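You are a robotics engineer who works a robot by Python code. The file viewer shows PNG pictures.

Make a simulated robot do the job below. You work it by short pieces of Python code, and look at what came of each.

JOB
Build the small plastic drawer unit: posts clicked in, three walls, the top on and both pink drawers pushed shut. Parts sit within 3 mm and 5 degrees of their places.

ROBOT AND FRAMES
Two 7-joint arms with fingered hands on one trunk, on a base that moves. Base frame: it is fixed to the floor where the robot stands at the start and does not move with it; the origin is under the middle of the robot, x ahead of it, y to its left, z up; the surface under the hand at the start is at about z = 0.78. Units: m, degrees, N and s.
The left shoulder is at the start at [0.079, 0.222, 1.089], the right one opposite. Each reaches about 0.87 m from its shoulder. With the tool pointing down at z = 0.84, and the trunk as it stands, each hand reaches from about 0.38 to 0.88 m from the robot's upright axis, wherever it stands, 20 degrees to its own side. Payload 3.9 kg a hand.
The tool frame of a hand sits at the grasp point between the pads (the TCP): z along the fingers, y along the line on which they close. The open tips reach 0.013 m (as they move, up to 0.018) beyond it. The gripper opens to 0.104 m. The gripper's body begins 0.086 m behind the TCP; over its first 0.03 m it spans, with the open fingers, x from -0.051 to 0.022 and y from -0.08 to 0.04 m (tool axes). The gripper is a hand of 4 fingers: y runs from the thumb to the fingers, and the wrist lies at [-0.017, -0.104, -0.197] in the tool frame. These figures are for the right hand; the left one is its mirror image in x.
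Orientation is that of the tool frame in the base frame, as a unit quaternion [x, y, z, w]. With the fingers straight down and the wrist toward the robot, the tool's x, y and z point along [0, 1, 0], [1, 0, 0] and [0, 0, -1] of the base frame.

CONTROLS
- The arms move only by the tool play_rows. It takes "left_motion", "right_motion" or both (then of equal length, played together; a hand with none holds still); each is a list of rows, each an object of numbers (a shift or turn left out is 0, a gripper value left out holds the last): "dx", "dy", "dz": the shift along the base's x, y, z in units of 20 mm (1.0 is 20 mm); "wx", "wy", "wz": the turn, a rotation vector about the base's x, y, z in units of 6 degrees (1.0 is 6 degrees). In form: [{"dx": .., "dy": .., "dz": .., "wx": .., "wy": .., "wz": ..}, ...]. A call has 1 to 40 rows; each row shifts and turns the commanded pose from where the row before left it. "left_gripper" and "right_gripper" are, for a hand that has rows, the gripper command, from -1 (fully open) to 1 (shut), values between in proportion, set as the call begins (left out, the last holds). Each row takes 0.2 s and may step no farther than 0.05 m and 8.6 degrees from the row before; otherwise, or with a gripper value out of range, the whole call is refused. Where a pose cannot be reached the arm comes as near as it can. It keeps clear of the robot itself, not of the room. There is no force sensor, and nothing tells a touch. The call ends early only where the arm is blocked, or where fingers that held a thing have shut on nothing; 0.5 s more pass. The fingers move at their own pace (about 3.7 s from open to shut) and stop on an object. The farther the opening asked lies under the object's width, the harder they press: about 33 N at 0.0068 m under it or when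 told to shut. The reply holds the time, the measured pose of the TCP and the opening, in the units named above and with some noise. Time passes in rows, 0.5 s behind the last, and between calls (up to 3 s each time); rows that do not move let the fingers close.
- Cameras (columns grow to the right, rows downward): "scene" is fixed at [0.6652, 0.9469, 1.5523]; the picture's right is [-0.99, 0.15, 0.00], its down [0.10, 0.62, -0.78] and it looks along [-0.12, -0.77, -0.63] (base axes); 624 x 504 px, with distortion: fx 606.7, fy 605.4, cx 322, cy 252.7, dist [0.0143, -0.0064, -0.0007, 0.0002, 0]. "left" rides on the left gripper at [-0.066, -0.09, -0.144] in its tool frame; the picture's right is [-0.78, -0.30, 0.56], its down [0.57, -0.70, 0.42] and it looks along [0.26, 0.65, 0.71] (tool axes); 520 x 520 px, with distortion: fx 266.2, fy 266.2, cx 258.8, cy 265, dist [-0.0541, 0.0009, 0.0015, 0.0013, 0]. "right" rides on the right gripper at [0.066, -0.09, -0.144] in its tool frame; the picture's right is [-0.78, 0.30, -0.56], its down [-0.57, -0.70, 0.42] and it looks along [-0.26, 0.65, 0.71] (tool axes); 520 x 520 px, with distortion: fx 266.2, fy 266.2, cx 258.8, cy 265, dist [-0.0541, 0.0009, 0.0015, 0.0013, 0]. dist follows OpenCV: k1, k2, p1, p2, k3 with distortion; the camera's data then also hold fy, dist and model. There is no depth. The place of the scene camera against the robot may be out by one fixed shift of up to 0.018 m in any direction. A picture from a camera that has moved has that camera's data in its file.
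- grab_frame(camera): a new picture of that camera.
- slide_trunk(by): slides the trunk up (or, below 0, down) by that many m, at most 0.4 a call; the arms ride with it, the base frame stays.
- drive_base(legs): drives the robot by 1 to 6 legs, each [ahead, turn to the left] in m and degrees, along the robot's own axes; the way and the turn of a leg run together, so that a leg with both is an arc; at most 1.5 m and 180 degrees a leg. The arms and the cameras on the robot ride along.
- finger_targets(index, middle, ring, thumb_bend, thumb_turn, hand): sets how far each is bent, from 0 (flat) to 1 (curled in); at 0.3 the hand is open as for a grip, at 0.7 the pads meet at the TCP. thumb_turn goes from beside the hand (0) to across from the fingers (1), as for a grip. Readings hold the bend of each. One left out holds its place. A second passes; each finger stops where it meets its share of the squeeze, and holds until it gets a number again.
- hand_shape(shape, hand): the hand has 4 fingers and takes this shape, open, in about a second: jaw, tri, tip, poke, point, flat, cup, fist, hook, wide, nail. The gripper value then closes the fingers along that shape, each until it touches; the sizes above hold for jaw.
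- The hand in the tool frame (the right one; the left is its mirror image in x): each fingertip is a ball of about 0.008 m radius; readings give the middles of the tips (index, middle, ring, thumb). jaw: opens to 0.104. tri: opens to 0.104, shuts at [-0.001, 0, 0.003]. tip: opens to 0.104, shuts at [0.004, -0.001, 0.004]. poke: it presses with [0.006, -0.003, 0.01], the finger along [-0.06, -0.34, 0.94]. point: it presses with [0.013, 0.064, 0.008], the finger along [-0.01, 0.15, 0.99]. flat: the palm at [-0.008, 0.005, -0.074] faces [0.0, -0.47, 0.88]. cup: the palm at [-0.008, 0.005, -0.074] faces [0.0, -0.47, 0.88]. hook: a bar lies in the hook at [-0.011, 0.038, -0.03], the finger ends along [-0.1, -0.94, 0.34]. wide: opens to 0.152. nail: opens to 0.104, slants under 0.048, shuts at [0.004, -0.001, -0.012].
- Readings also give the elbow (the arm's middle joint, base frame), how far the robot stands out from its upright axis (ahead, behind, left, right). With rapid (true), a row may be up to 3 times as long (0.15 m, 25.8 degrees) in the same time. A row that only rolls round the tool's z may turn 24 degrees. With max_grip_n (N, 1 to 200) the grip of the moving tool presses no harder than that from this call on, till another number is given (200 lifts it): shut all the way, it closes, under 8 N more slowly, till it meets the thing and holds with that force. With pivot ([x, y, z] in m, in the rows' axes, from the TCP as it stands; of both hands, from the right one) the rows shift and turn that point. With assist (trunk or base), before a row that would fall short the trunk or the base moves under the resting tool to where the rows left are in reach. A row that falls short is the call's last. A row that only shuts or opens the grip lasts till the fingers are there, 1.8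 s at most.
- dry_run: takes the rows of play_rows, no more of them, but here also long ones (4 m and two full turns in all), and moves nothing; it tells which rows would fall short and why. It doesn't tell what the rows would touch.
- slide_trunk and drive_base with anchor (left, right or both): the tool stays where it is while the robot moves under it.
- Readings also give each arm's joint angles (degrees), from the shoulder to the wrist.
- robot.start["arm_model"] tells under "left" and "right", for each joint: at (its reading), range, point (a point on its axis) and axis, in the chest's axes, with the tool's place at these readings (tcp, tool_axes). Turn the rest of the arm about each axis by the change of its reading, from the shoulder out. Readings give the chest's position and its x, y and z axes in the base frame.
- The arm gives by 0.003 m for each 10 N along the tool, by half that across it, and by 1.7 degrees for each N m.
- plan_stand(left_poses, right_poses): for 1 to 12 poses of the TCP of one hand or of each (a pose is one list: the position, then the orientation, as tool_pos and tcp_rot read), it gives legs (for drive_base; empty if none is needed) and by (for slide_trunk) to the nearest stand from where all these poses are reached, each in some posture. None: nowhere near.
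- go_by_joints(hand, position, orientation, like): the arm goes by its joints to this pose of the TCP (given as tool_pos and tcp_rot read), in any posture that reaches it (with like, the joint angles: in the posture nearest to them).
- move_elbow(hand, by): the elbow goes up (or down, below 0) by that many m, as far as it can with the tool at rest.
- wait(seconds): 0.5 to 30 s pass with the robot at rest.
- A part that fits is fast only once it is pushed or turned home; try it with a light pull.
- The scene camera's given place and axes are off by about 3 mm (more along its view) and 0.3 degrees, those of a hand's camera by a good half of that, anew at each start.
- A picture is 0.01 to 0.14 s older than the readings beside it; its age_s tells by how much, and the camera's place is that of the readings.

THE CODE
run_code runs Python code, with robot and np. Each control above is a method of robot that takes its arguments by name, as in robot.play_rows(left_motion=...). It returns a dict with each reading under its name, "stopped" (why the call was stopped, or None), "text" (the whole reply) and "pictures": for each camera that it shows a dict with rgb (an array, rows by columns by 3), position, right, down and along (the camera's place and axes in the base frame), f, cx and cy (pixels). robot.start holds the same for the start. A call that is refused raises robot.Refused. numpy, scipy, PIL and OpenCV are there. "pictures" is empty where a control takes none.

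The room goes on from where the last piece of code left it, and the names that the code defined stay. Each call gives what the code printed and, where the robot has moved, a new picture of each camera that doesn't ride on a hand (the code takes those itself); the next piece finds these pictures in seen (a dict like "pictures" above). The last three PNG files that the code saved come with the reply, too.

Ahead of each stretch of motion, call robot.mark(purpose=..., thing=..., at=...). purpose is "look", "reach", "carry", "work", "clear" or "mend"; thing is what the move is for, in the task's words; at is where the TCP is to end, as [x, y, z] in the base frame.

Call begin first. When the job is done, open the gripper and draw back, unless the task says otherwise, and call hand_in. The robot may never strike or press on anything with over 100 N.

Request:
begin()

```text
The code runs in /workdir/runs/start0.
time: 0.0
left_tool_pos: [0.4804, 0.3551, 1.1174]
left_tcp_rot: [0.708, 0.706, 0.0, -0.001]
left_opening: 0.1039
left_shape: jaw
left_bend: [0.3, 0.3, 0.3, 0.3, 0.98]
left_fingertips: [[-0.0116, 0.0591, 0.0038], [0.0109, 0.0602, 0.0035], [0.0344, 0.0596, -0.0002], [0.0003, -0.0601, 0.0005]]
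left_joint angles: [26.3, 78.0, 18.0, 124.2, 80.7, -103.2, 36.9]
left_elbow: [0.1628, 0.4988, 1.063]
right_tool_pos: [0.5974, -0.0754, 1.0529]
right_tcp_rot: [0.707, 0.707, 0.0, 0.0]
right_opening: 0.1035
right_shape: jaw
right_bend: [0.3, 0.3, 0.3, 0.3, 0.98]
right_fingertips: [[0.0116, 0.0581, 0.0029], [-0.0109, 0.0589, 0.0039], [-0.0351, 0.0591, 0.0005], [-0.0007, -0.06, 0.0009]]
right_joint angles: [80.7, 54.1, -45.8, 92.6, -115.5, 91.9, -130.8]
right_elbow: [0.333, -0.3738, 1.1303]
trunk travel left (down, up): [-0.539, 0.401]
robot x, y, heading: [0.0004, 0.0015, 0.1]
stands out: [0.674, 0.235, 0.576, 0.45]
chest position: [0.0003, -0.0009, 1.086]
chest axes: [[1.0, 0.0, -0.0002], [0.0, 1.0, -0.0001], [0.0002, 0.0001, 1.0]]
at 0 s; pictures: scene
```

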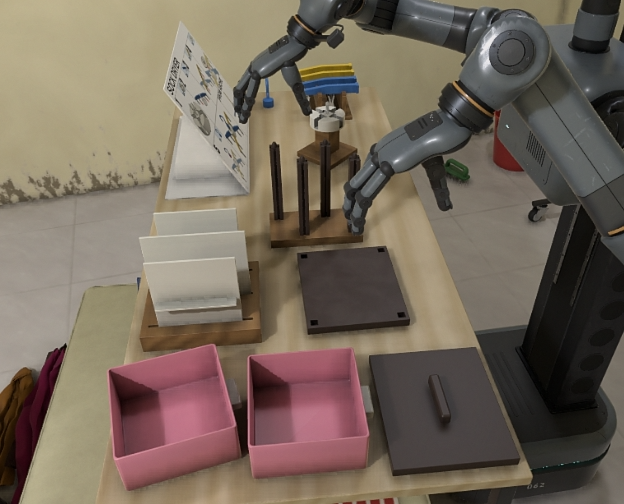

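```python
import cv2, json
from PIL import Image
print(robot.start.keys())
print(robot.start['arm_model'])
for c in ['scene','left','right']:
    r=robot.grab_frame(camera=c)
    p=r['pictures'][c]
    print({k:v for k,v in p.items() if k!='rgb'})
    Image.fromarray(p['rgb']).resize((p['rgb'].shape[1]*2,p['rgb'].shape[0]*2),Image.LANCZOS).save(c+'.png')
print(r['text'])
```

```text
dict_keys(['stopped', 'text', 'time', 'left_tool_pos', 'left_tcp_rot', 'left_opening', 'left_shape', 'left_bend', 'left_fingertips', 'left_joint angles', 'left_elbow', 'right_tool_pos', 'right_tcp_rot', 'right_opening', 'right_shape', 'right_bend', 'right_fingertips', 'right_joint angles', 'right_elbow', 'trunk travel left (down, up)', 'robot x, y, heading', 'stands out', 'chest position', 'chest axes', 'pictures', 'arm_model'])
{'left': {'at': [26.3, 78.01, 17.99, 124.16, 80.75, -103.16, 36.87], 'range': [[-66.0, 170.0], [-23.0, 147.0], [-147.0, 147.0], [2.0, 144.0], [-164.0, 164.0], [-115.0, 115.0], [-172.0, 172.0]], 'point': [[0.0698, 0.1534, 0.0001], [0.0789, 0.2223, 0.0021], [0.0977, 0.3059, -0.0117], [0.1632, 0.4993, -0.0237], [0.2337, 0.4585, 0.0546], [0.3757, 0.3724, 0.2277], [0.4088, 0.3724, 0.1838]], 'axis': [[0.0001, -0.9553, -0.2956], [0.8964, -0.131, 0.4235], [-0.2161, -0.9633, 0.1594], [0.645, -0.2633, -0.7174], [-0.4852, 0.5842, -0.6507], [-0.479, -0.8001, -0.3611], [-0.6019, 0.0, 0.7985]], 'slides': [False, False, False, False, False, False, False], 'tcp': [0.4801, 0.3556, 0.0312], 'tool_axes': [[-0.0001, 1.0, 0.0], [1.0, 0.0001, 0.0002], [0.0002, 0.0, -1.0]]}, 'right': {'at': [80.67, 54.1, -45.76, 92.58, -115.51, 91.85, -130.79], 'range': [[-66.0, 170.0], [-23.0, 147.0], [-147.0, 147.0], [2.0, 144.0], [-164.0, 164.0], [-115.0, 115.0], [-172.0, 172.0]], 'point': [[0.0698, -0.1536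, 0.0001], [0.0901, -0.2181, 0.0165], [0.1585, -0.2712, 0.0212], [0.3342, -0.3733, 0.0446], [0.4131, -0.308, 0.0925], [0.4922, -0.0924, 0.1616], [0.5253, -0.0924, 0.1176]], 'axis': [[-0.0001, -0.9554, 0.2954], [-0.162, -0.2915, -0.9427], [0.7889, -0.6121, 0.0537], [-0.2975, -0.304, 0.905], [0.5017, 0.7568, 0.4191], [-0.605, 0.6532, -0.4553], [0.6017, 0.0006, -0.7987]], 'slides': [False, False, False, False, False, False, False], 'tcp': [0.5966, -0.0755, -0.035], 'tool_axes': [[-0.0005, 1.0, 0.0004], [1.0, 0.0005, -0.0001], [-0.0001, 0.0004, -1.0]]}}
{'position': array([0.6652, 0.9469, 1.5523]), 'right': array([-0.9882,  0.153 ,  0.    ]), 'down': array([ 0.0959,  0.6196, -0.779 ]), 'along': array([-0.1192, -0.7699, -0.627 ]), 'f': 606.7, 'cx': 322.0, 'cy': 252.7, 'fy': 605.4, 'dist': array([ 0.0143, -0.0064, -0.0007,  0.0002,  0.    ]), 'model': 'radial', 'age_s': 0.08}
{'position': array([0.391 , 0.2897, 1.2627]), 'right': array([-0.2959, -0.7765, -0.5562]), 'down': array([-0.7013,  0.5719, -0.4254]), 'along': array([ 0.6486,  0.2642, -0.7139]), 'f': 266.2, 'cx': 258.8, 'cy': 265.0, 'fy': 266.2, 'dist': array([-0.0541,  0.0009,  0.0015,  0.0013,  0.    ]), 'model': 'radial', 'age_s': 0.033}
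{'position': array([ 0.5067, -0.0076,  1.194 ]), 'right': array([ 0.2967, -0.7761,  0.5565]), 'down': array([-0.7016, -0.5725, -0.4243]), 'along': array([ 0.6478, -0.2645, -0.7144]), 'f': 266.2, 'cx': 258.8, 'cy': 265.0, 'fy': 266.2, 'dist': array([-0.0541,  0.0009,  0.0015,  0.0013,  0.    ]), 'model': 'radial', 'age_s': 0.027}
taken
at 0 s; pictures: scene.png, left.png, right.png
```

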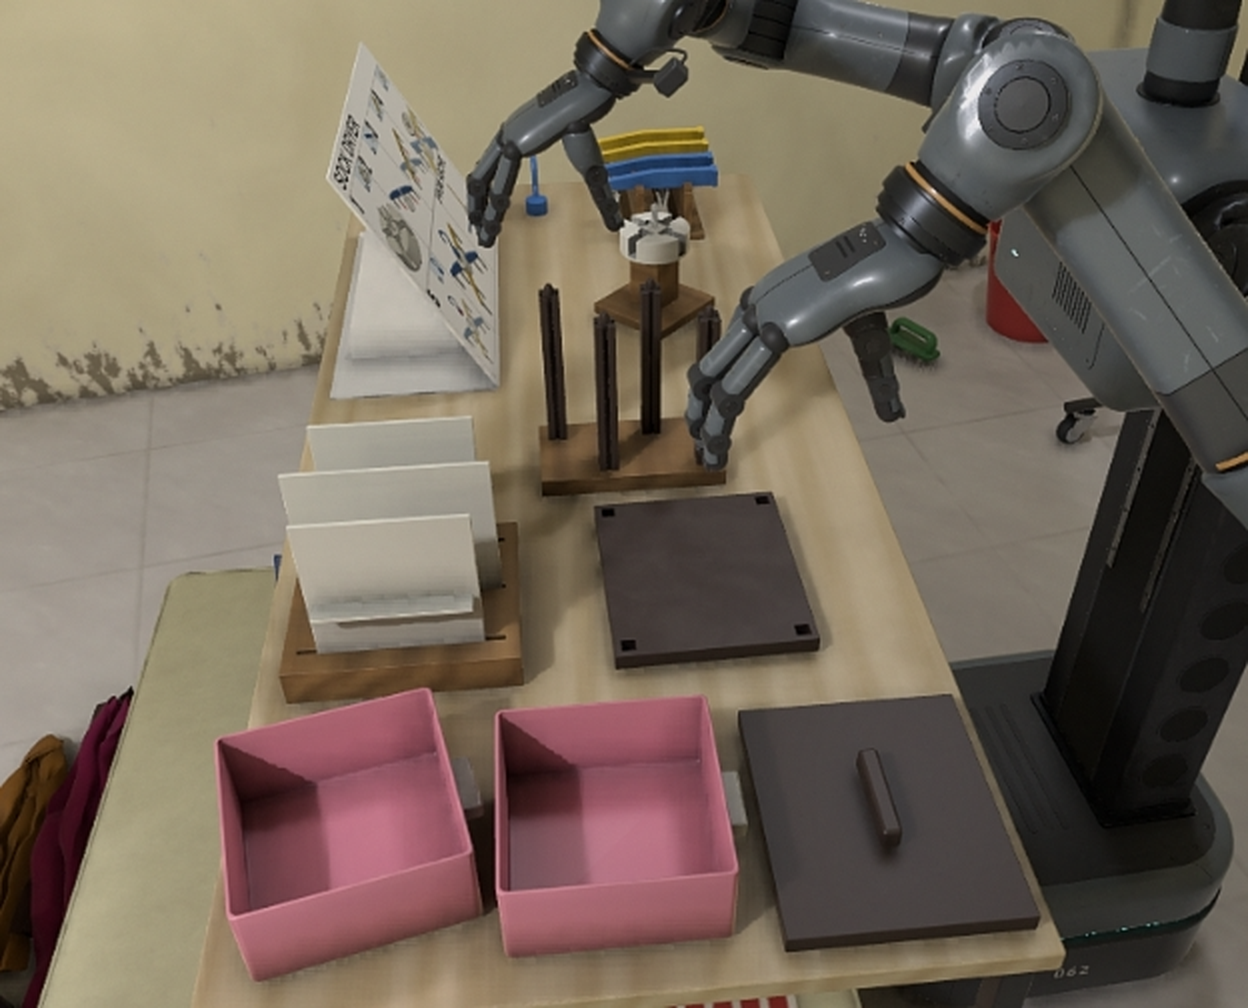

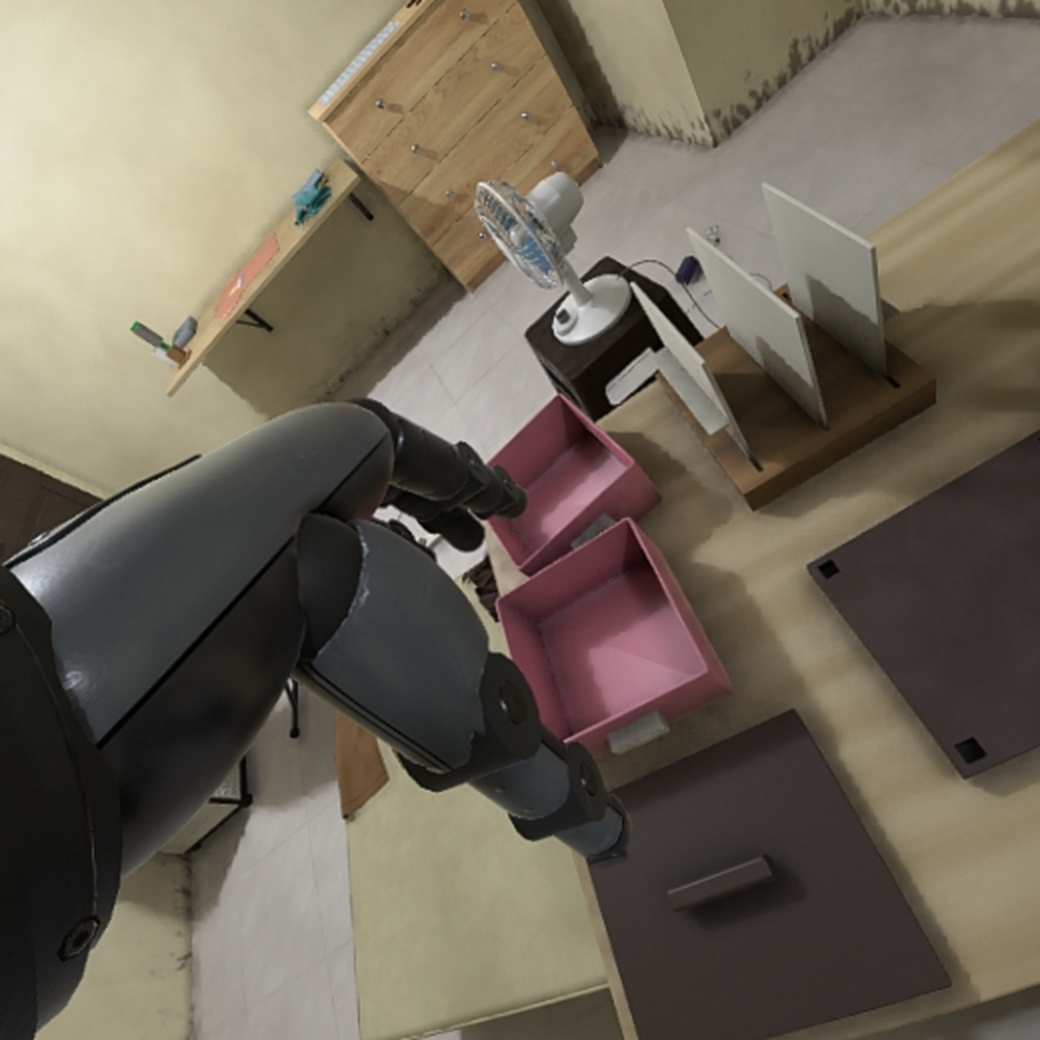

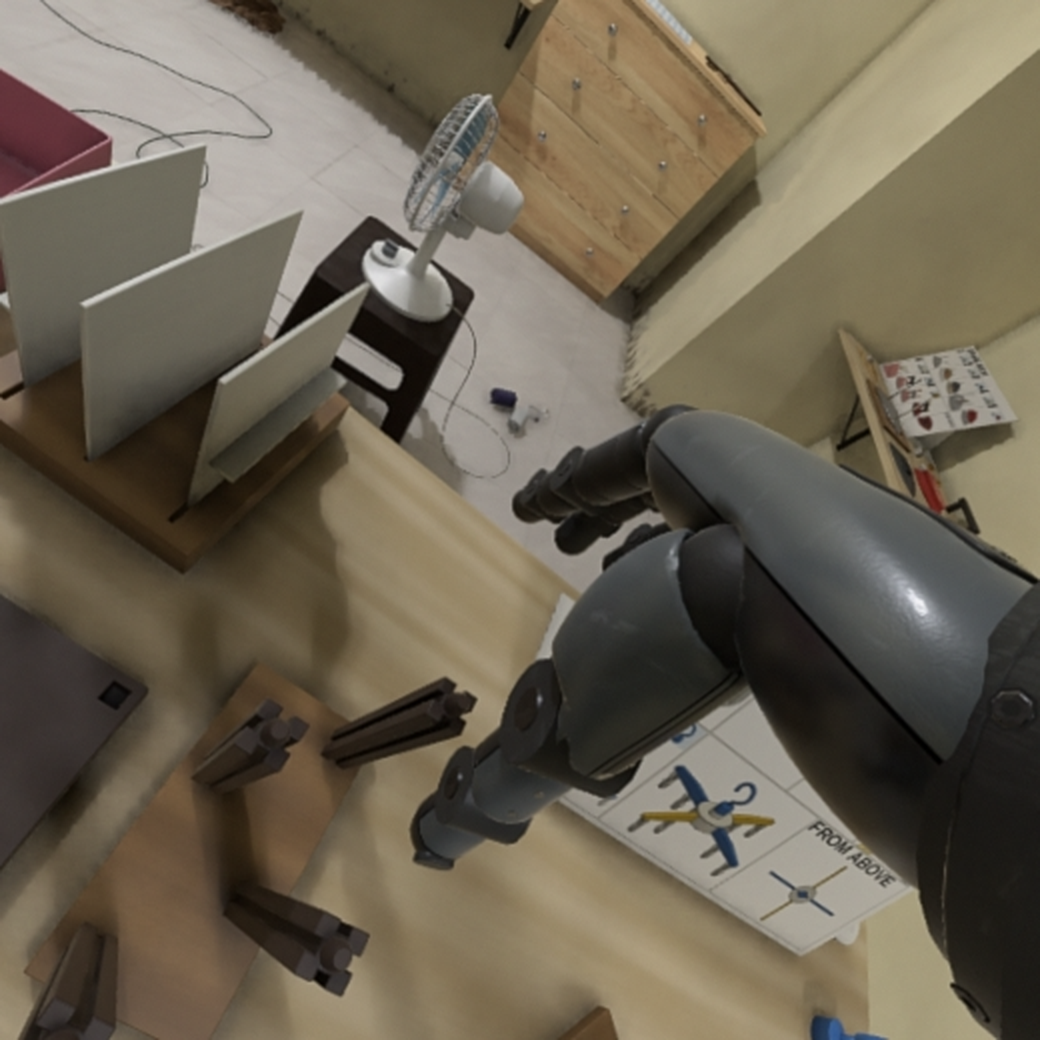

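```python
from scipy.spatial.transform import Rotation as Rot
def grab(c,n=4):
    acc=[];ps=[]
    for i in range(n):
        p=robot.grab_frame(camera=c)['pictures'][c]
        acc.append(p['rgb'].astype(np.float32));ps.append(p)
    q=dict(ps[-1]); q['rgb']=np.mean(acc,0)
    for k in ['position','right','down','along']:
        q[k]=np.mean([np.array(x[k]) for x in ps],0)
    return q
def Kd(p):
    return np.array([[p['f'],0,p['cx']],[0,p['fy'],p['cy']],[0,0,1.]]),np.array(p['dist'],float)
def camR(p):
    R=np.array([p['right'],p['down'],p['along']],float)
    u,s,vt=np.linalg.svd(R); return u@vt
def proj(p,X):
    X=np.atleast_2d(np.array(X,float)); K,d=Kd(p)
    Xc=(X-p['position'])@camR(p).T
    uv,_=cv2.projectPoints(Xc,np.zeros(3),np.zeros(3),K,d)
    return uv.reshape(-1,2)
def ray(p,uv):
    K,d=Kd(p)
    n=cv2.undistortPointsIter(np.array(uv,float).reshape(-1,1,2),K,d,None,None,(3,50,1e-9)).reshape(-1,2)
    v=np.c_[n,np.ones(len(n))]@camR(p)
    return v/np.linalg.norm(v,axis=1,keepdims=True)
def onz(p,uv,z):
    v=ray(p,uv); t=(z-p['position'][2])/v[:,2]
    return p['position']+v*t[:,None]
def tri(*obs):
    A=np.zeros((3,3));b=np.zeros(3)
    for p,uv in obs:
        v=ray(p,uv)[0];M=np.eye(3)-np.outer(v,v);A+=M;b+=M@p['position']
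    X=np.linalg.solve(A,b)
    return X,[np.round(proj(p,X)[0]-uv,1) for p,uv in obs]
def crop(p,x0,y0,x1,y1,name,s=None,gamma=1.0,pts=None,lines=None,grid=True):
    im=np.clip(p['rgb'],0,255).astype(np.float32)
    if s is None: s=max(1,int(1100/max(x1-x0,y1-y0)))
    M=np.array([[s,0,-(x0-0.5)*s-0.5],[0,s,-(y0-0.5)*s-0.5]],float)
    o=cv2.warpAffine(im,M,((x1-x0)*s,(y1-y0)*s),flags=cv2.INTER_CUBIC)
    o=(255*(np.clip(o,0,255)/255)**gamma).astype(np.uint8).copy()
    T=lambda u,v:(int(round((u-x0+0.5)*s-0.5)),int(round((v-y0+0.5)*s-0.5)))
    if grid:
        st=10 if max(x1-x0,y1-y0)<=160 else (20 if max(x1-x0,y1-y0)<=330 else 50)
        for u in range(-(-x0//st)*st,x1,st):
            a=T(u,y0);cv2.line(o,(a[0],0),(a[0],8),(0,255,255),1);cv2.putText(o,str(u),(a[0]-12,20),0,0.4,(0,255,255),1)
            for v in range(-(-y0//st)*st,y1,st):
                cv2.circle(o,T(u,v),1,(0,255,255),-1)
        for v in range(-(-y0//st)*st,y1,st):
            a=T(x0,v);cv2.line(o,(0,a[1]),(8,a[1]),(0,255,255),1);cv2.putText(o,str(v),(10,a[1]+4),0,0.4,(0,255,255),1)
    if pts is not None:
        for u,v in proj(p,pts): cv2.drawMarker(o,T(u,v),(255,0,0),cv2.MARKER_CROSS,9,1)
    if lines is not None:
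        for a,b in lines:
            uv=proj(p,np.linspace(a,b,8))
            for i in range(7): cv2.line(o,T(*uv[i]),T(*uv[i+1]),(0,255,0),1,cv2.LINE_AA)
    Image.fromarray(o).save(name+'.png')
np.set_printoptions(precision=4,suppress=True,linewidth=160)
S0=grab('scene',8);L0=grab('left',8);R0=grab('right',8)
crop(S0,255,130,425,345,'a',gamma=0.7)
crop(S0,125,195,285,360,'b',gamma=1.2)
crop(R0,0,310,250,520,'c',gamma=0.6)
```

```text
at 0 s; pictures: a.png, b.png, c.png
```

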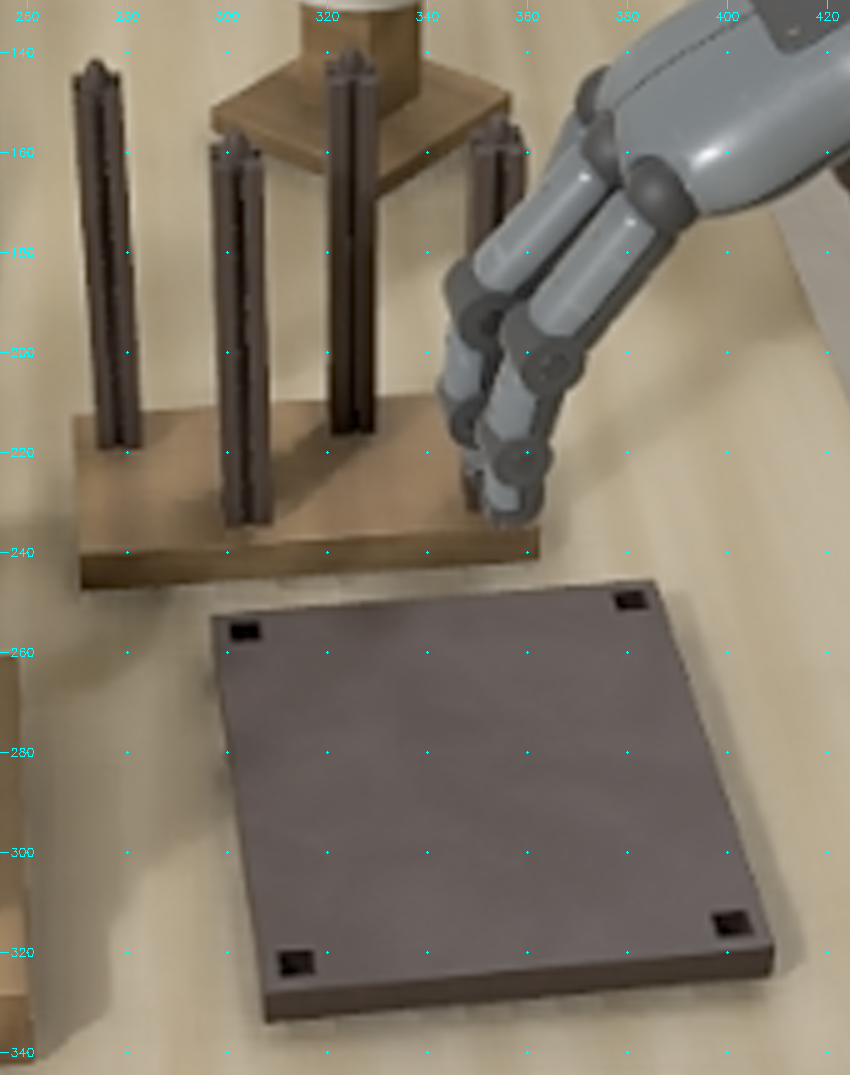

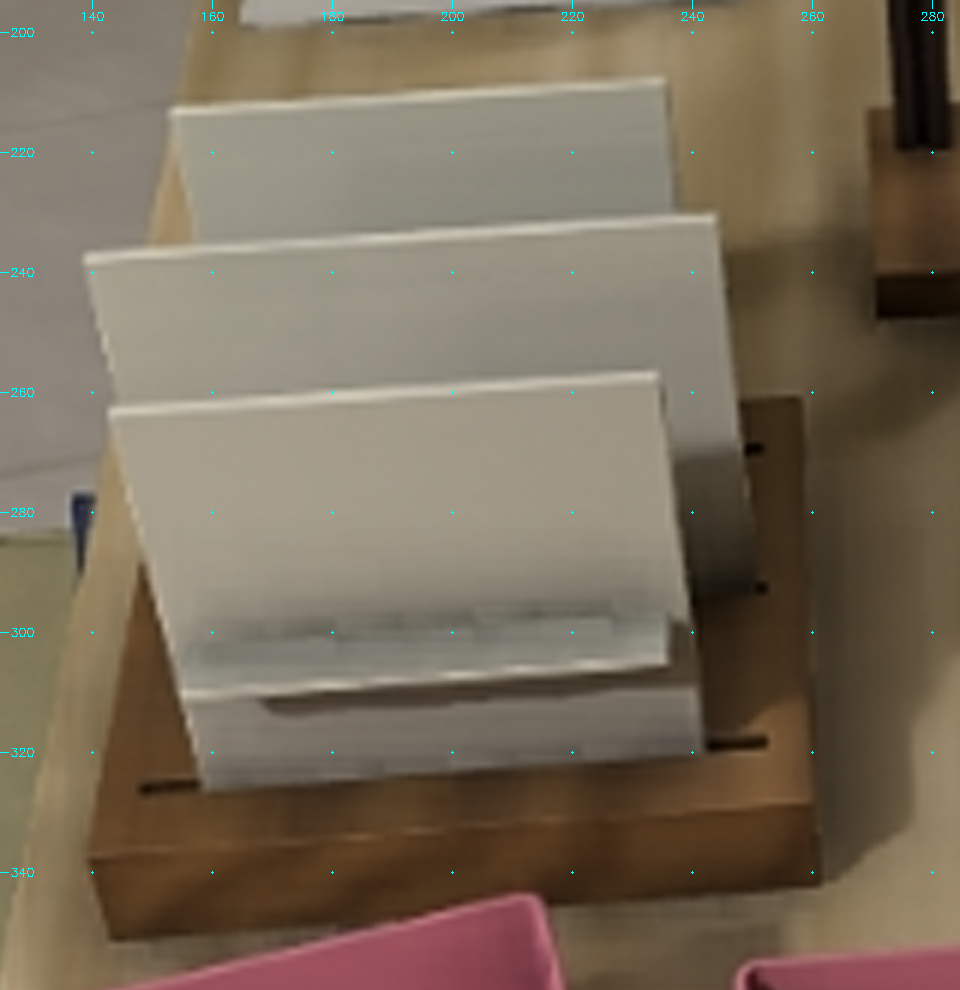

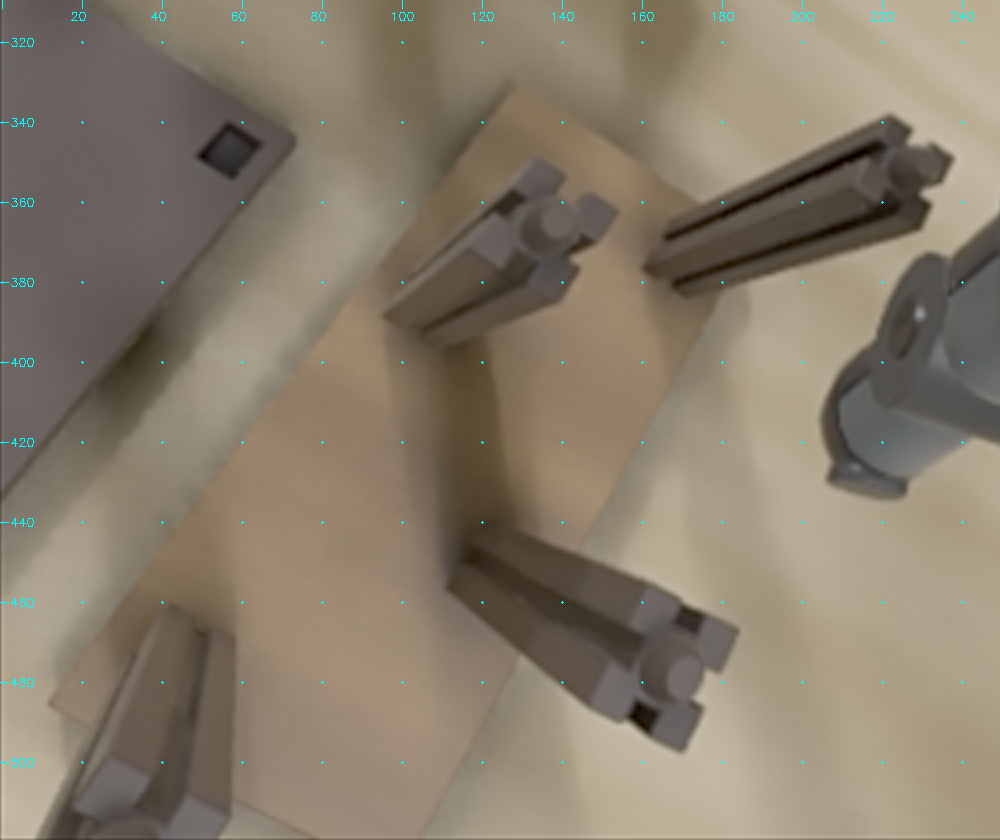

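```python
crop(R0,430,160,520,230,'a',gamma=1,grid=False)
crop(R0,0,60,200,300,'b',gamma=0.9)
crop(L0,230,80,520,400,'c',gamma=0.8)
```

```text
at 0 s; pictures: a.png, b.png, c.png
```

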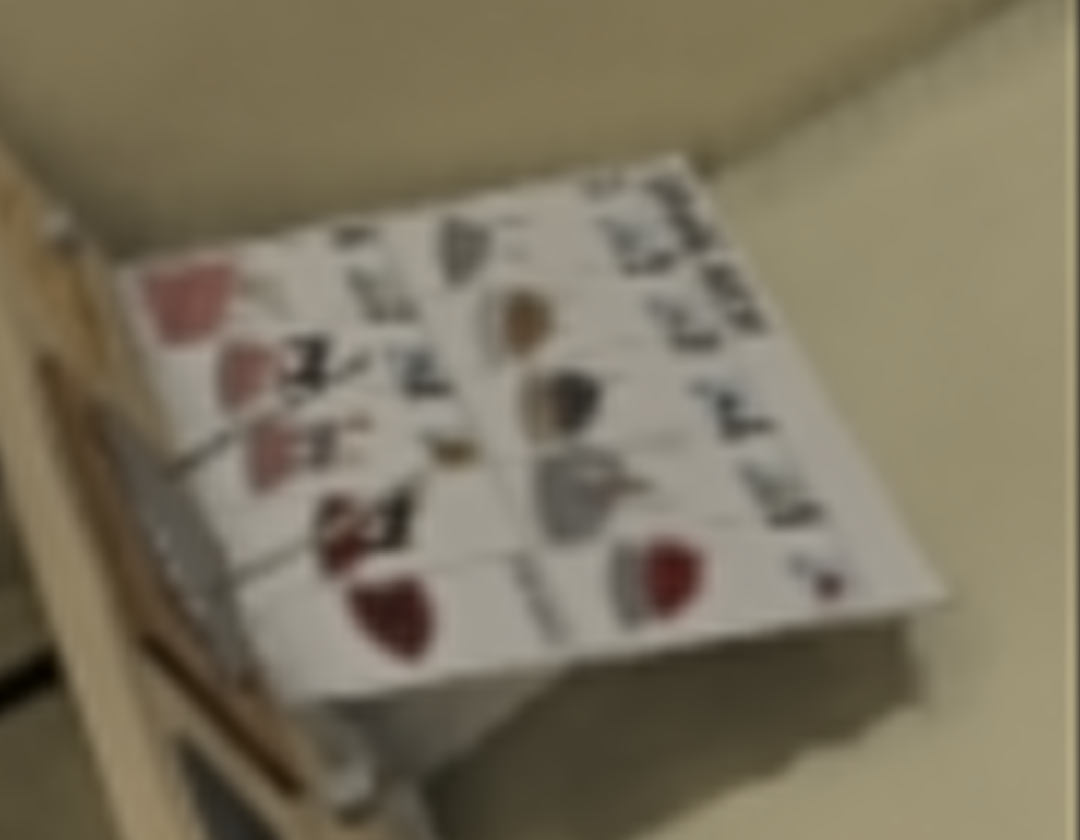

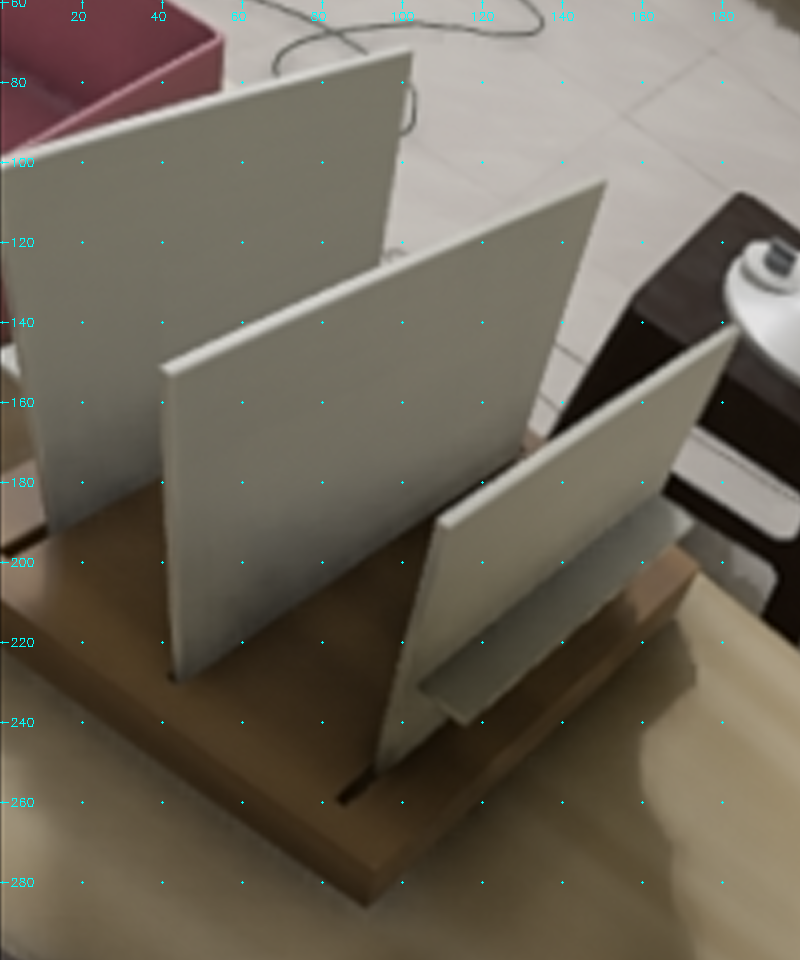

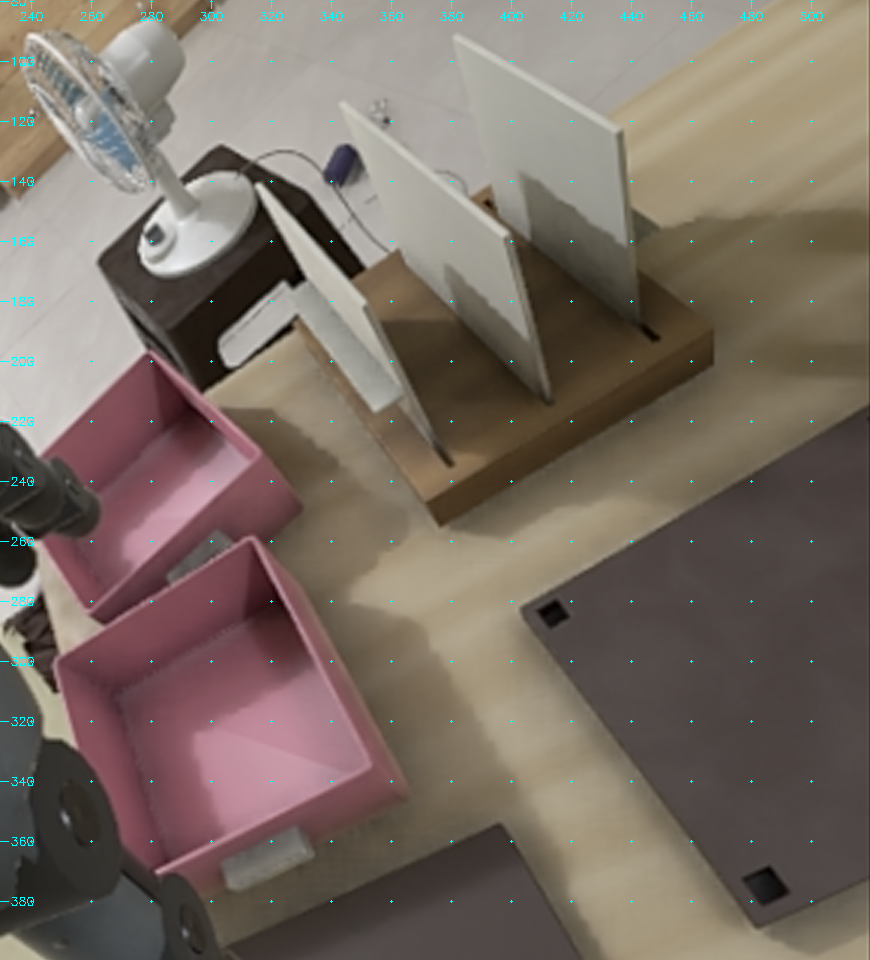

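```python
obs={
'hFR':[(S0,(303.6,255.7)),(R0,(57,347))],
'hFL':[(S0,(313.8,322.1)),(L0,(414,284))],
'hNL':[(S0,(400.8,314.2)),(L0,(484.7,374.7))],
'w1f':[(S0,(143,263)),(L0,(316,141)),(R0,(102,72))],
'w1n':[(S0,(234,257)),(L0,(351,181))],
'w2f':[(S0,(139,237.5)),(L0,(344,114)),(R0,(150.5,105))],
'w2n':[(S0,(243.7,231)),(L0,(399,158)),(R0,(41.5,152))],
'w3f':[(S0,(153.3,213.5)),(L0,(382,92)),(R0,(183,141))],
'w3n':[(S0,(235.3,208)),(L0,(436,123)),(R0,(110.5,190.5))],
'p1':[(S0,(273.8,142.5)),(R0,(231.3,349.5))],
'p2':[(S0,(301.3,156.5)),(R0,(139.5,364))],
'p3':[(S0,(325,140)),(R0,(169.5,479))],
}
for k,o in obs.items():
    print(k,*tri(*o))
    if len(o)==3: print('    LR',*tri(*o[1:]))
print(onz(S0,[(303.6,255.7),(380.7,249.5),(313.8,322.1),(400.8,314.2)],0.796))
crop(S0,95,335,380,500,'a',gamma=0.9)
crop(S0,340,335,540,500,'b',gamma=0.7)
crop(L0,280,330,500,520,'c',gamma=0.7)
```

```text
hFR [0.5618 0.0417 0.8123] [array([-0.4, -0.1]), array([-0.6,  0.5])]
hFL [0.5674 0.225  0.8144] [array([0.1, 0. ]), array([-0. , -0.1])]
hNL [0.4175 0.2319 0.8173] [array([0.1, 0. ]), array([-0. , -0.2])]
w1f [0.8263 0.2044 0.9605] [array([-0.4,  0.5]), array([ 1. , -0.2]), array([-0.6, -1.4])]
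    LR [0.8298 0.2053 0.9581] [array([0.3, 0.4]), array([ 0.4, -0.7])]
w1n [0.688  0.2159 0.9648] [array([0.2, 0.2]), array([-0. , -0.3])]
w2f [0.8373 0.1375 0.9599] [array([-0.3,  0.5]), array([ 1.2, -0.1]), array([-0.1, -1.5])]
    LR [0.8406 0.138  0.9574] [array([0.5, 0.6]), array([ 0.5, -0.9])]
w2n [0.6707 0.1476 0.9613] [array([-0.4,  0.6]), array([ 1.1, -0.7]), array([-1.1, -0.9])]
    LR [0.6727 0.1481 0.9588] [array([0.2, 0.2]), array([ 0.2, -0.3])]
w3f [0.8179 0.0734 0.9606] [array([0.1, 0.4]), array([ 0.4, -0. ]), array([ 0.3, -0.6])]
    LR [0.8186 0.0736 0.9598] [array([0.2, 0.3]), array([ 0.3, -0.4])]
w3n [0.681  0.0811 0.9622] [array([-0.2,  0.7]), array([ 1.5, -0.5]), array([-0.3, -1.4])]
    LR [0.683  0.0812 0.9596] [array([0.5, 0.5]), array([ 0.5, -0.9])]
p1 [ 0.5968 -0.0911  0.9886] [array([0.5, 0.3]), array([ 1. , -0.8])]
p2 [ 0.552  -0.0307  0.9888] [array([0.3, 0.1]), array([ 0.6, -0.6])]
p3 [ 0.4997 -0.0834  0.9906] [array([0.1, 0. ]), array([ 0.2, -0.3])]
[[0.5588 0.0221 0.796 ]
 [0.4038 0.0261 0.796 ]
 [0.5651 0.2069 0.796 ]
 [0.4105 0.211  0.796 ]]
at 0 s; pictures: a.png, b.png, c.png
```

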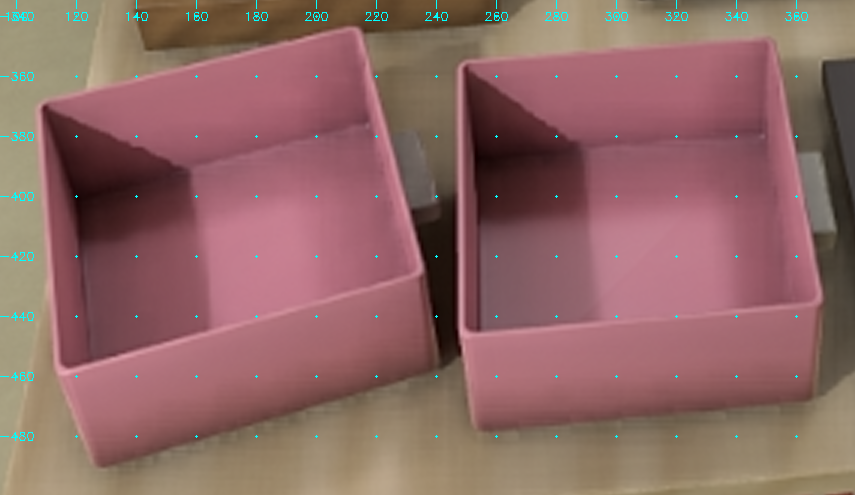

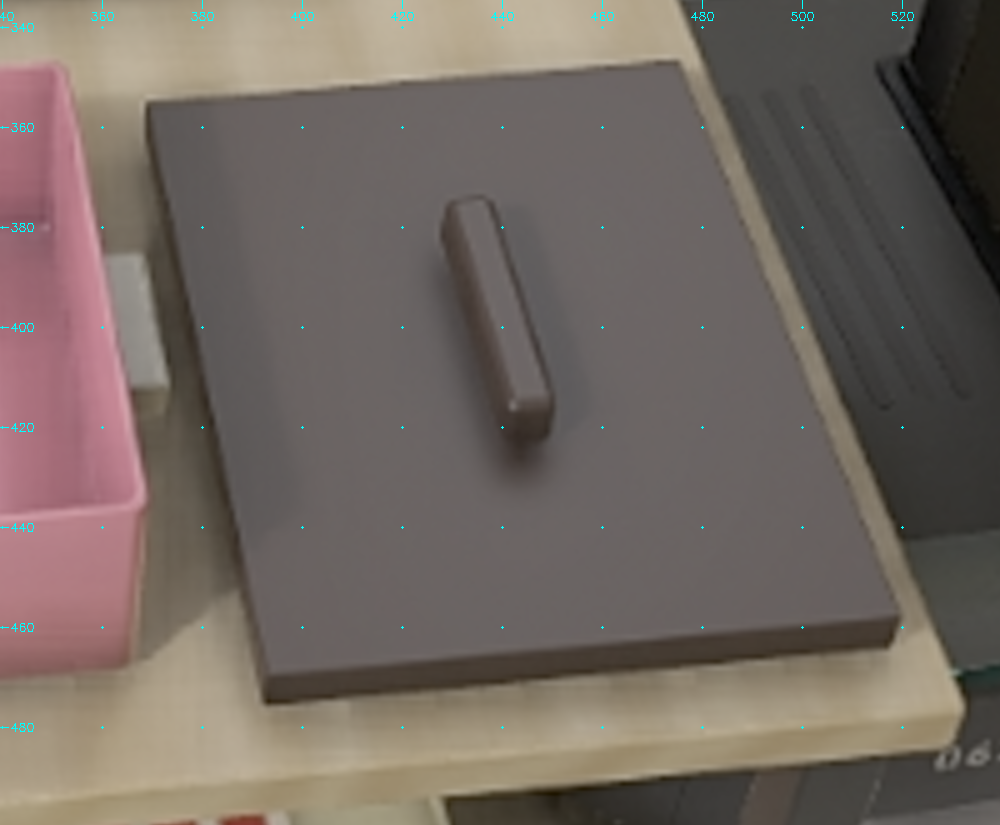

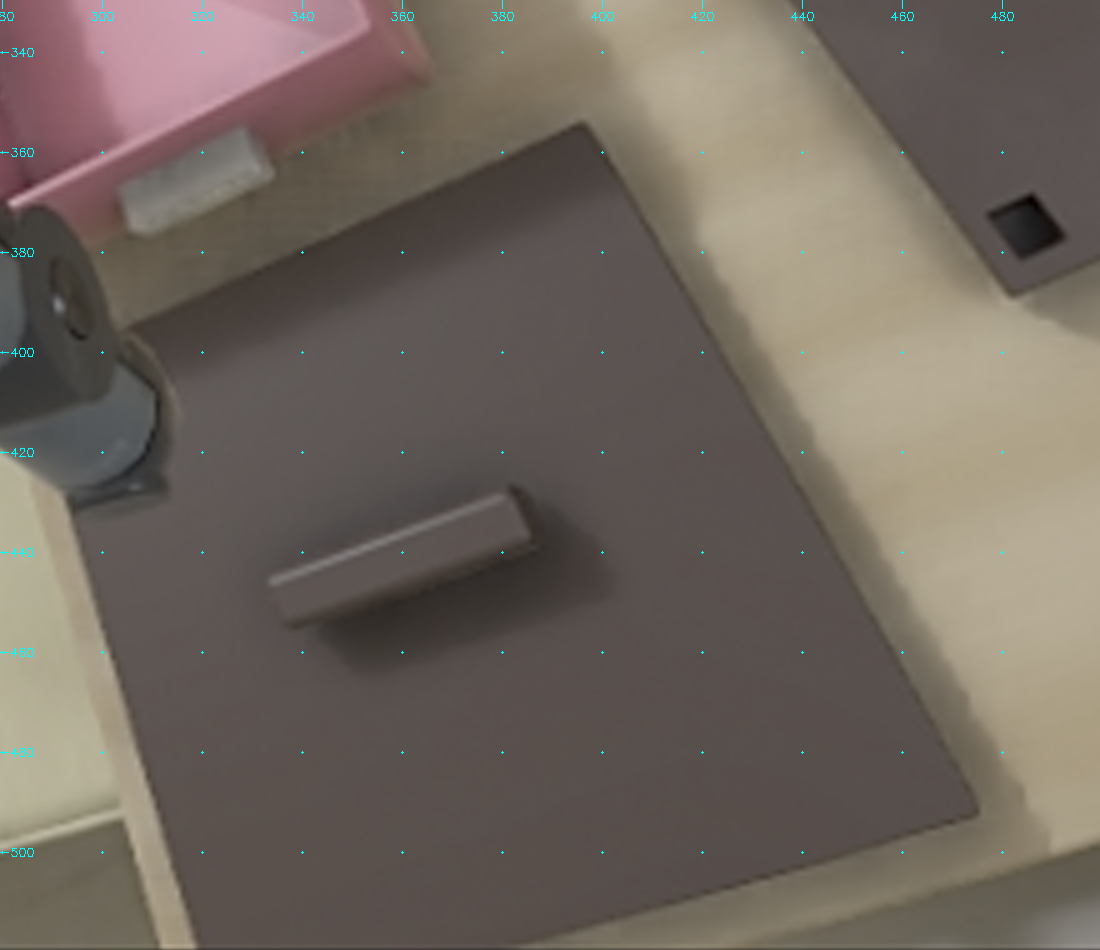

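```python
for i in range(4):
    r=robot.grab_frame(camera='right');p=r['pictures']['right']
    print(p['position'],p['right'],p['along'],p['age_s'])
print(r.keys())
print(R0['position'],L0['position'])
print(np.std(p['rgb'].astype(float)-R0['rgb']))
print([m for m in dir(robot) if not m.startswith('_')])
crop(R0,100,430,200,510,'a',gamma=0.5)
crop(R0,85,325,245,405,'b',gamma=0.5)
crop(R0,190,190,400,450,'c',gamma=0.6)
```

```text
[ 0.5067 -0.0076  1.194 ] [ 0.2967 -0.7761  0.5565] [ 0.6478 -0.2645 -0.7144] 0.027
[ 0.5067 -0.0076  1.194 ] [ 0.2967 -0.7761  0.5565] [ 0.6478 -0.2645 -0.7144] 0.027
[ 0.5067 -0.0076  1.194 ] [ 0.2967 -0.7761  0.5565] [ 0.6478 -0.2645 -0.7144] 0.027
[ 0.5067 -0.0076  1.194 ] [ 0.2967 -0.7761  0.5565] [ 0.6478 -0.2645 -0.7144] 0.027
dict_keys(['stopped', 'text', 'taken', 'pictures'])
[ 0.5067 -0.0076  1.194 ] [0.391  0.2897 1.2627]
0.9075131964289119
['Refused', 'start']
at 0 s; pictures: a.png, b.png, c.png
```

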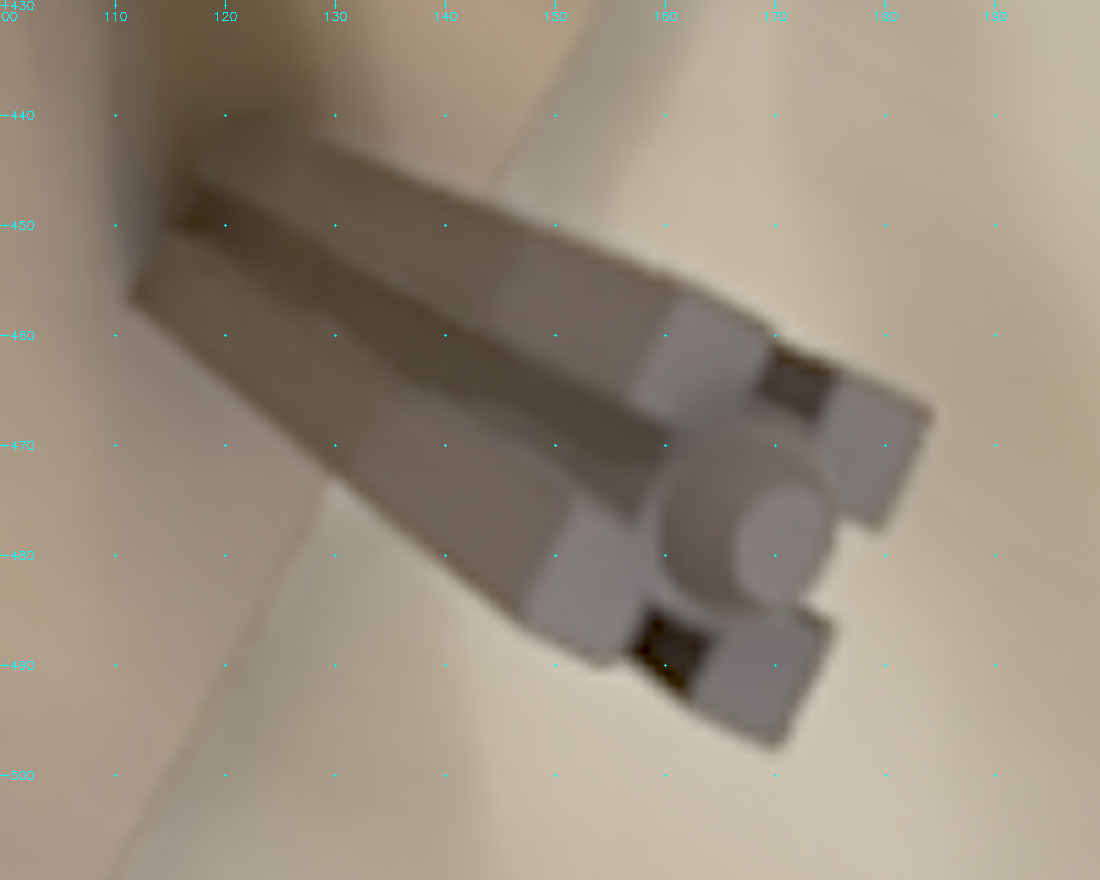

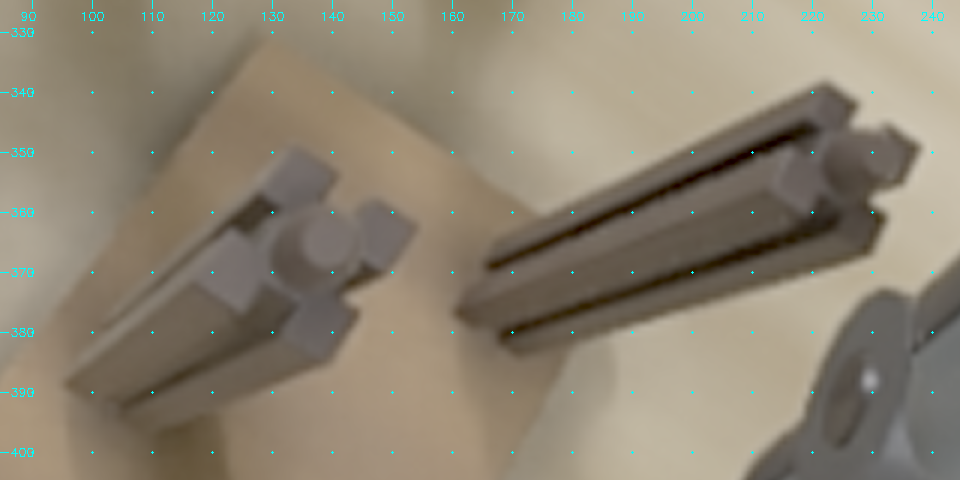

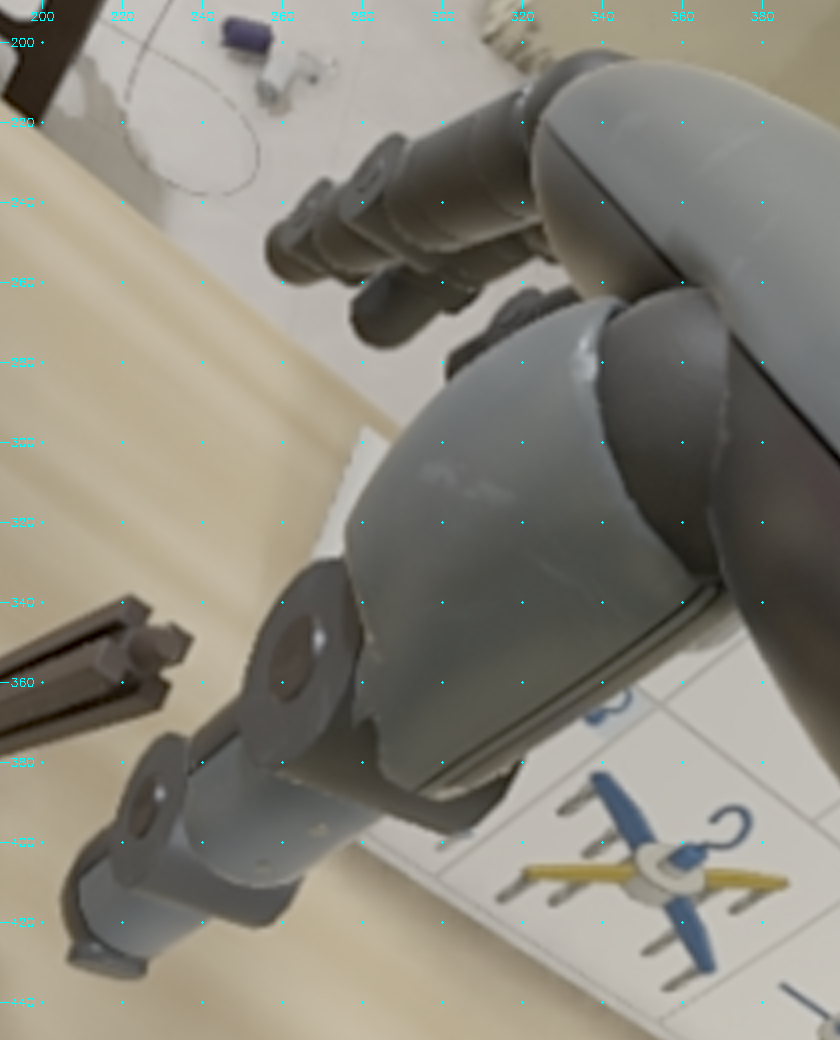

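```python
z=0.980
c3=onz(R0,[(161.5,455.3),(184.3,467),(170,497.8),(147.3,485.5)],z);print(c3,np.linalg.norm(c3-np.roll(c3,1,0),axis=1),c3.mean(0))
c2=onz(R0,[(133.8,348.8),(154,362.7),(138.7,385.3),(117.5,370.8)],z);print(c2,np.linalg.norm(c2-np.roll(c2,1,0),axis=1),c2.mean(0))
c1=onz(R0,[(222.7,338.2),(238,349.3),(229.3,366.3),(213.3,355)],z);print(c1,np.linalg.norm(c1-np.roll(c1,1,0),axis=1),c1.mean(0))
print(onz(R0,[(179.7,477.8),(175.3,486.3),(169.7,460),(176,463),(157,465.5),(152,474.3),(161,468),(157,477)],z)-c3.mean(0))
# holes
h=onz(L0,[(477,372.5),(486,368.3),(492.8,377),(484,381.3)],0.814);print(h,np.linalg.norm(h-np.roll(h,1,0),axis=1))
h=onz(R0,[(48.5,347.8),(56.5,339.7),(65.5,345.7),(58,354)],0.812);print(h,np.linalg.norm(h-np.roll(h,1,0),axis=1))
obs={
'bFR':[(S0,(296.8,252.6)),(R0,(73.7,344))],
'bFL':[(S0,(307,327.5)),(L0,(403.3,282.3))],
'bNL':[(S0,(409.3,318.3)),(L0,(482,389))],
'tFR':[(S0,(368.7,354.8)),(L0,(396.3,354))],
'tNR':[(S0,(475.5,346.7)),(L0,(475.5,492))],
'dA_FR':[(S0,(247.5,355)),(L0,(313.7,258.5))],
'dA_NR':[(S0,(352.5,347.7)),(L0,(353.3,335.3))],
'dA_FL':[(S0,(248.3,446.3)),(L0,(248.3,300))],
'dA_NRb':[(S0,(350,379)),(L0,(365,344.7))],
'dB_FR':[(S0,(107,369.3)),(L0,(279.3,196.7))],
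'dB_NR':[(S0,(214.5,344)),(L0,(316.7,230.7))],
'dB_NL':[(S0,(235.3,425.7)),(L0,(259.7,284.3))],
'hA_R':[(S0,(368,385.3)),(L0,(332.7,362.5))],
'hA_L':[(S0,(373.3,412)),(L0,(306,375))],
'hT_R':[(S0,(433.3,374.3)),(L0,(383,433))],
'hT_L':[(S0,(445.3,414.5)),(L0,(335.7,450.7))],
}
for k,o in obs.items():
    print(k,*tri(*o))
```

```text
[[ 0.5094 -0.0755  0.98  ]
 [ 0.5085 -0.094   0.98  ]
 [ 0.49   -0.0927  0.98  ]
 [ 0.4917 -0.0751  0.98  ]] [0.0177 0.0185 0.0185 0.0176] [ 0.4999 -0.0843  0.98  ]
[[ 0.5606 -0.0222  0.98  ]
 [ 0.559  -0.0402  0.98  ]
 [ 0.5409 -0.0388  0.98  ]
 [ 0.5428 -0.021   0.98  ]] [0.0179 0.0181 0.0181 0.0179] [ 0.5508 -0.0306  0.98  ]
[[ 0.6043 -0.0823  0.98  ]
 [ 0.6029 -0.1     0.98  ]
 [ 0.5855 -0.0981  0.98  ]
 [ 0.5869 -0.0806  0.98  ]] [0.0174 0.0177 0.0175 0.0176] [ 0.5949 -0.0902  0.98  ]
[[ 0.002  -0.0095  0.    ]
 [-0.0032 -0.0088  0.    ]
 [ 0.0089  0.0021  0.    ]
 [ 0.0088 -0.0029  0.    ]
 [ 0.0034  0.0088  0.    ]
 [-0.002   0.0094  0.    ]
 [ 0.003   0.0055  0.    ]
 [-0.0023  0.0055  0.    ]]
[[0.4235 0.2372 0.814 ]
 [0.4231 0.2253 0.814 ]
 [0.4114 0.2257 0.814 ]
 [0.4116 0.2373 0.814 ]] [0.012  0.0119 0.0117 0.0115]
[[0.5577 0.0482 0.812 ]
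 [0.5691 0.0472 0.812 ]
 [0.5681 0.0351 0.812 ]
 [0.5568 0.0358 0.812 ]] [0.0125 0.0114 0.0122 0.0113]
bFR [0.5734 0.0292 0.8115] [array([-0.3, -0.1]), array([-0.5,  0.4])]
bFL [0.58   0.2354 0.8135] [array([0.3, 0.2]), array([-0. , -0.4])]
bNL [0.4058 0.2452 0.8186] [array([0.4, 0.1]), array([-0.2, -0.6])]
tFR [0.4905 0.3094 0.8126] [array([0., 0.]), array([-0., -0.])]
tNR [0.3167 0.3201 0.8143] [array([-0.6, -0. ]), array([0.3, 0.9])]
dA_FR [0.6813 0.3325 0.8704] [array([0.2, 0.2]), array([-0. , -0.3])]
dA_NR [0.526  0.3427 0.8719] [array([-0.4, -0.2]), array([0. , 0.4])]
dA_FL [0.6902 0.4852 0.868 ] [array([-0.4, -0.2]), array([0. , 0.3])]
dA_NRb [0.5278 0.3436 0.8009] [array([-0.3, -0.1]), array([0. , 0.3])]
dB_FR [0.885  0.3245 0.8663] [array([-0., -0.]), array([0., 0.])]
dB_NR [0.7303 0.3006 0.8693] [array([-0.4, -0.4]), array([0. , 0.4])]
dB_NL [0.7058 0.4505 0.8675] [array([-0.6, -0.4]), array([0. , 0.5])]
hA_R [0.5136 0.395  0.8466] [array([-1.2, -0.4]), array([0.1, 1.2])]
hA_L [0.5164 0.4428 0.8476] [array([-1.2, -0.4]), array([0.1, 1.2])]
hT_R [0.4075 0.3797 0.8329] [array([-0.3, -0. ]), array([0.1, 0.4])]
hT_L [0.4115 0.4517 0.8313] [array([-0.3, -0. ]), array([0. , 0.3])]
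at 0 s; pictures: none, as the robot has not moved
```

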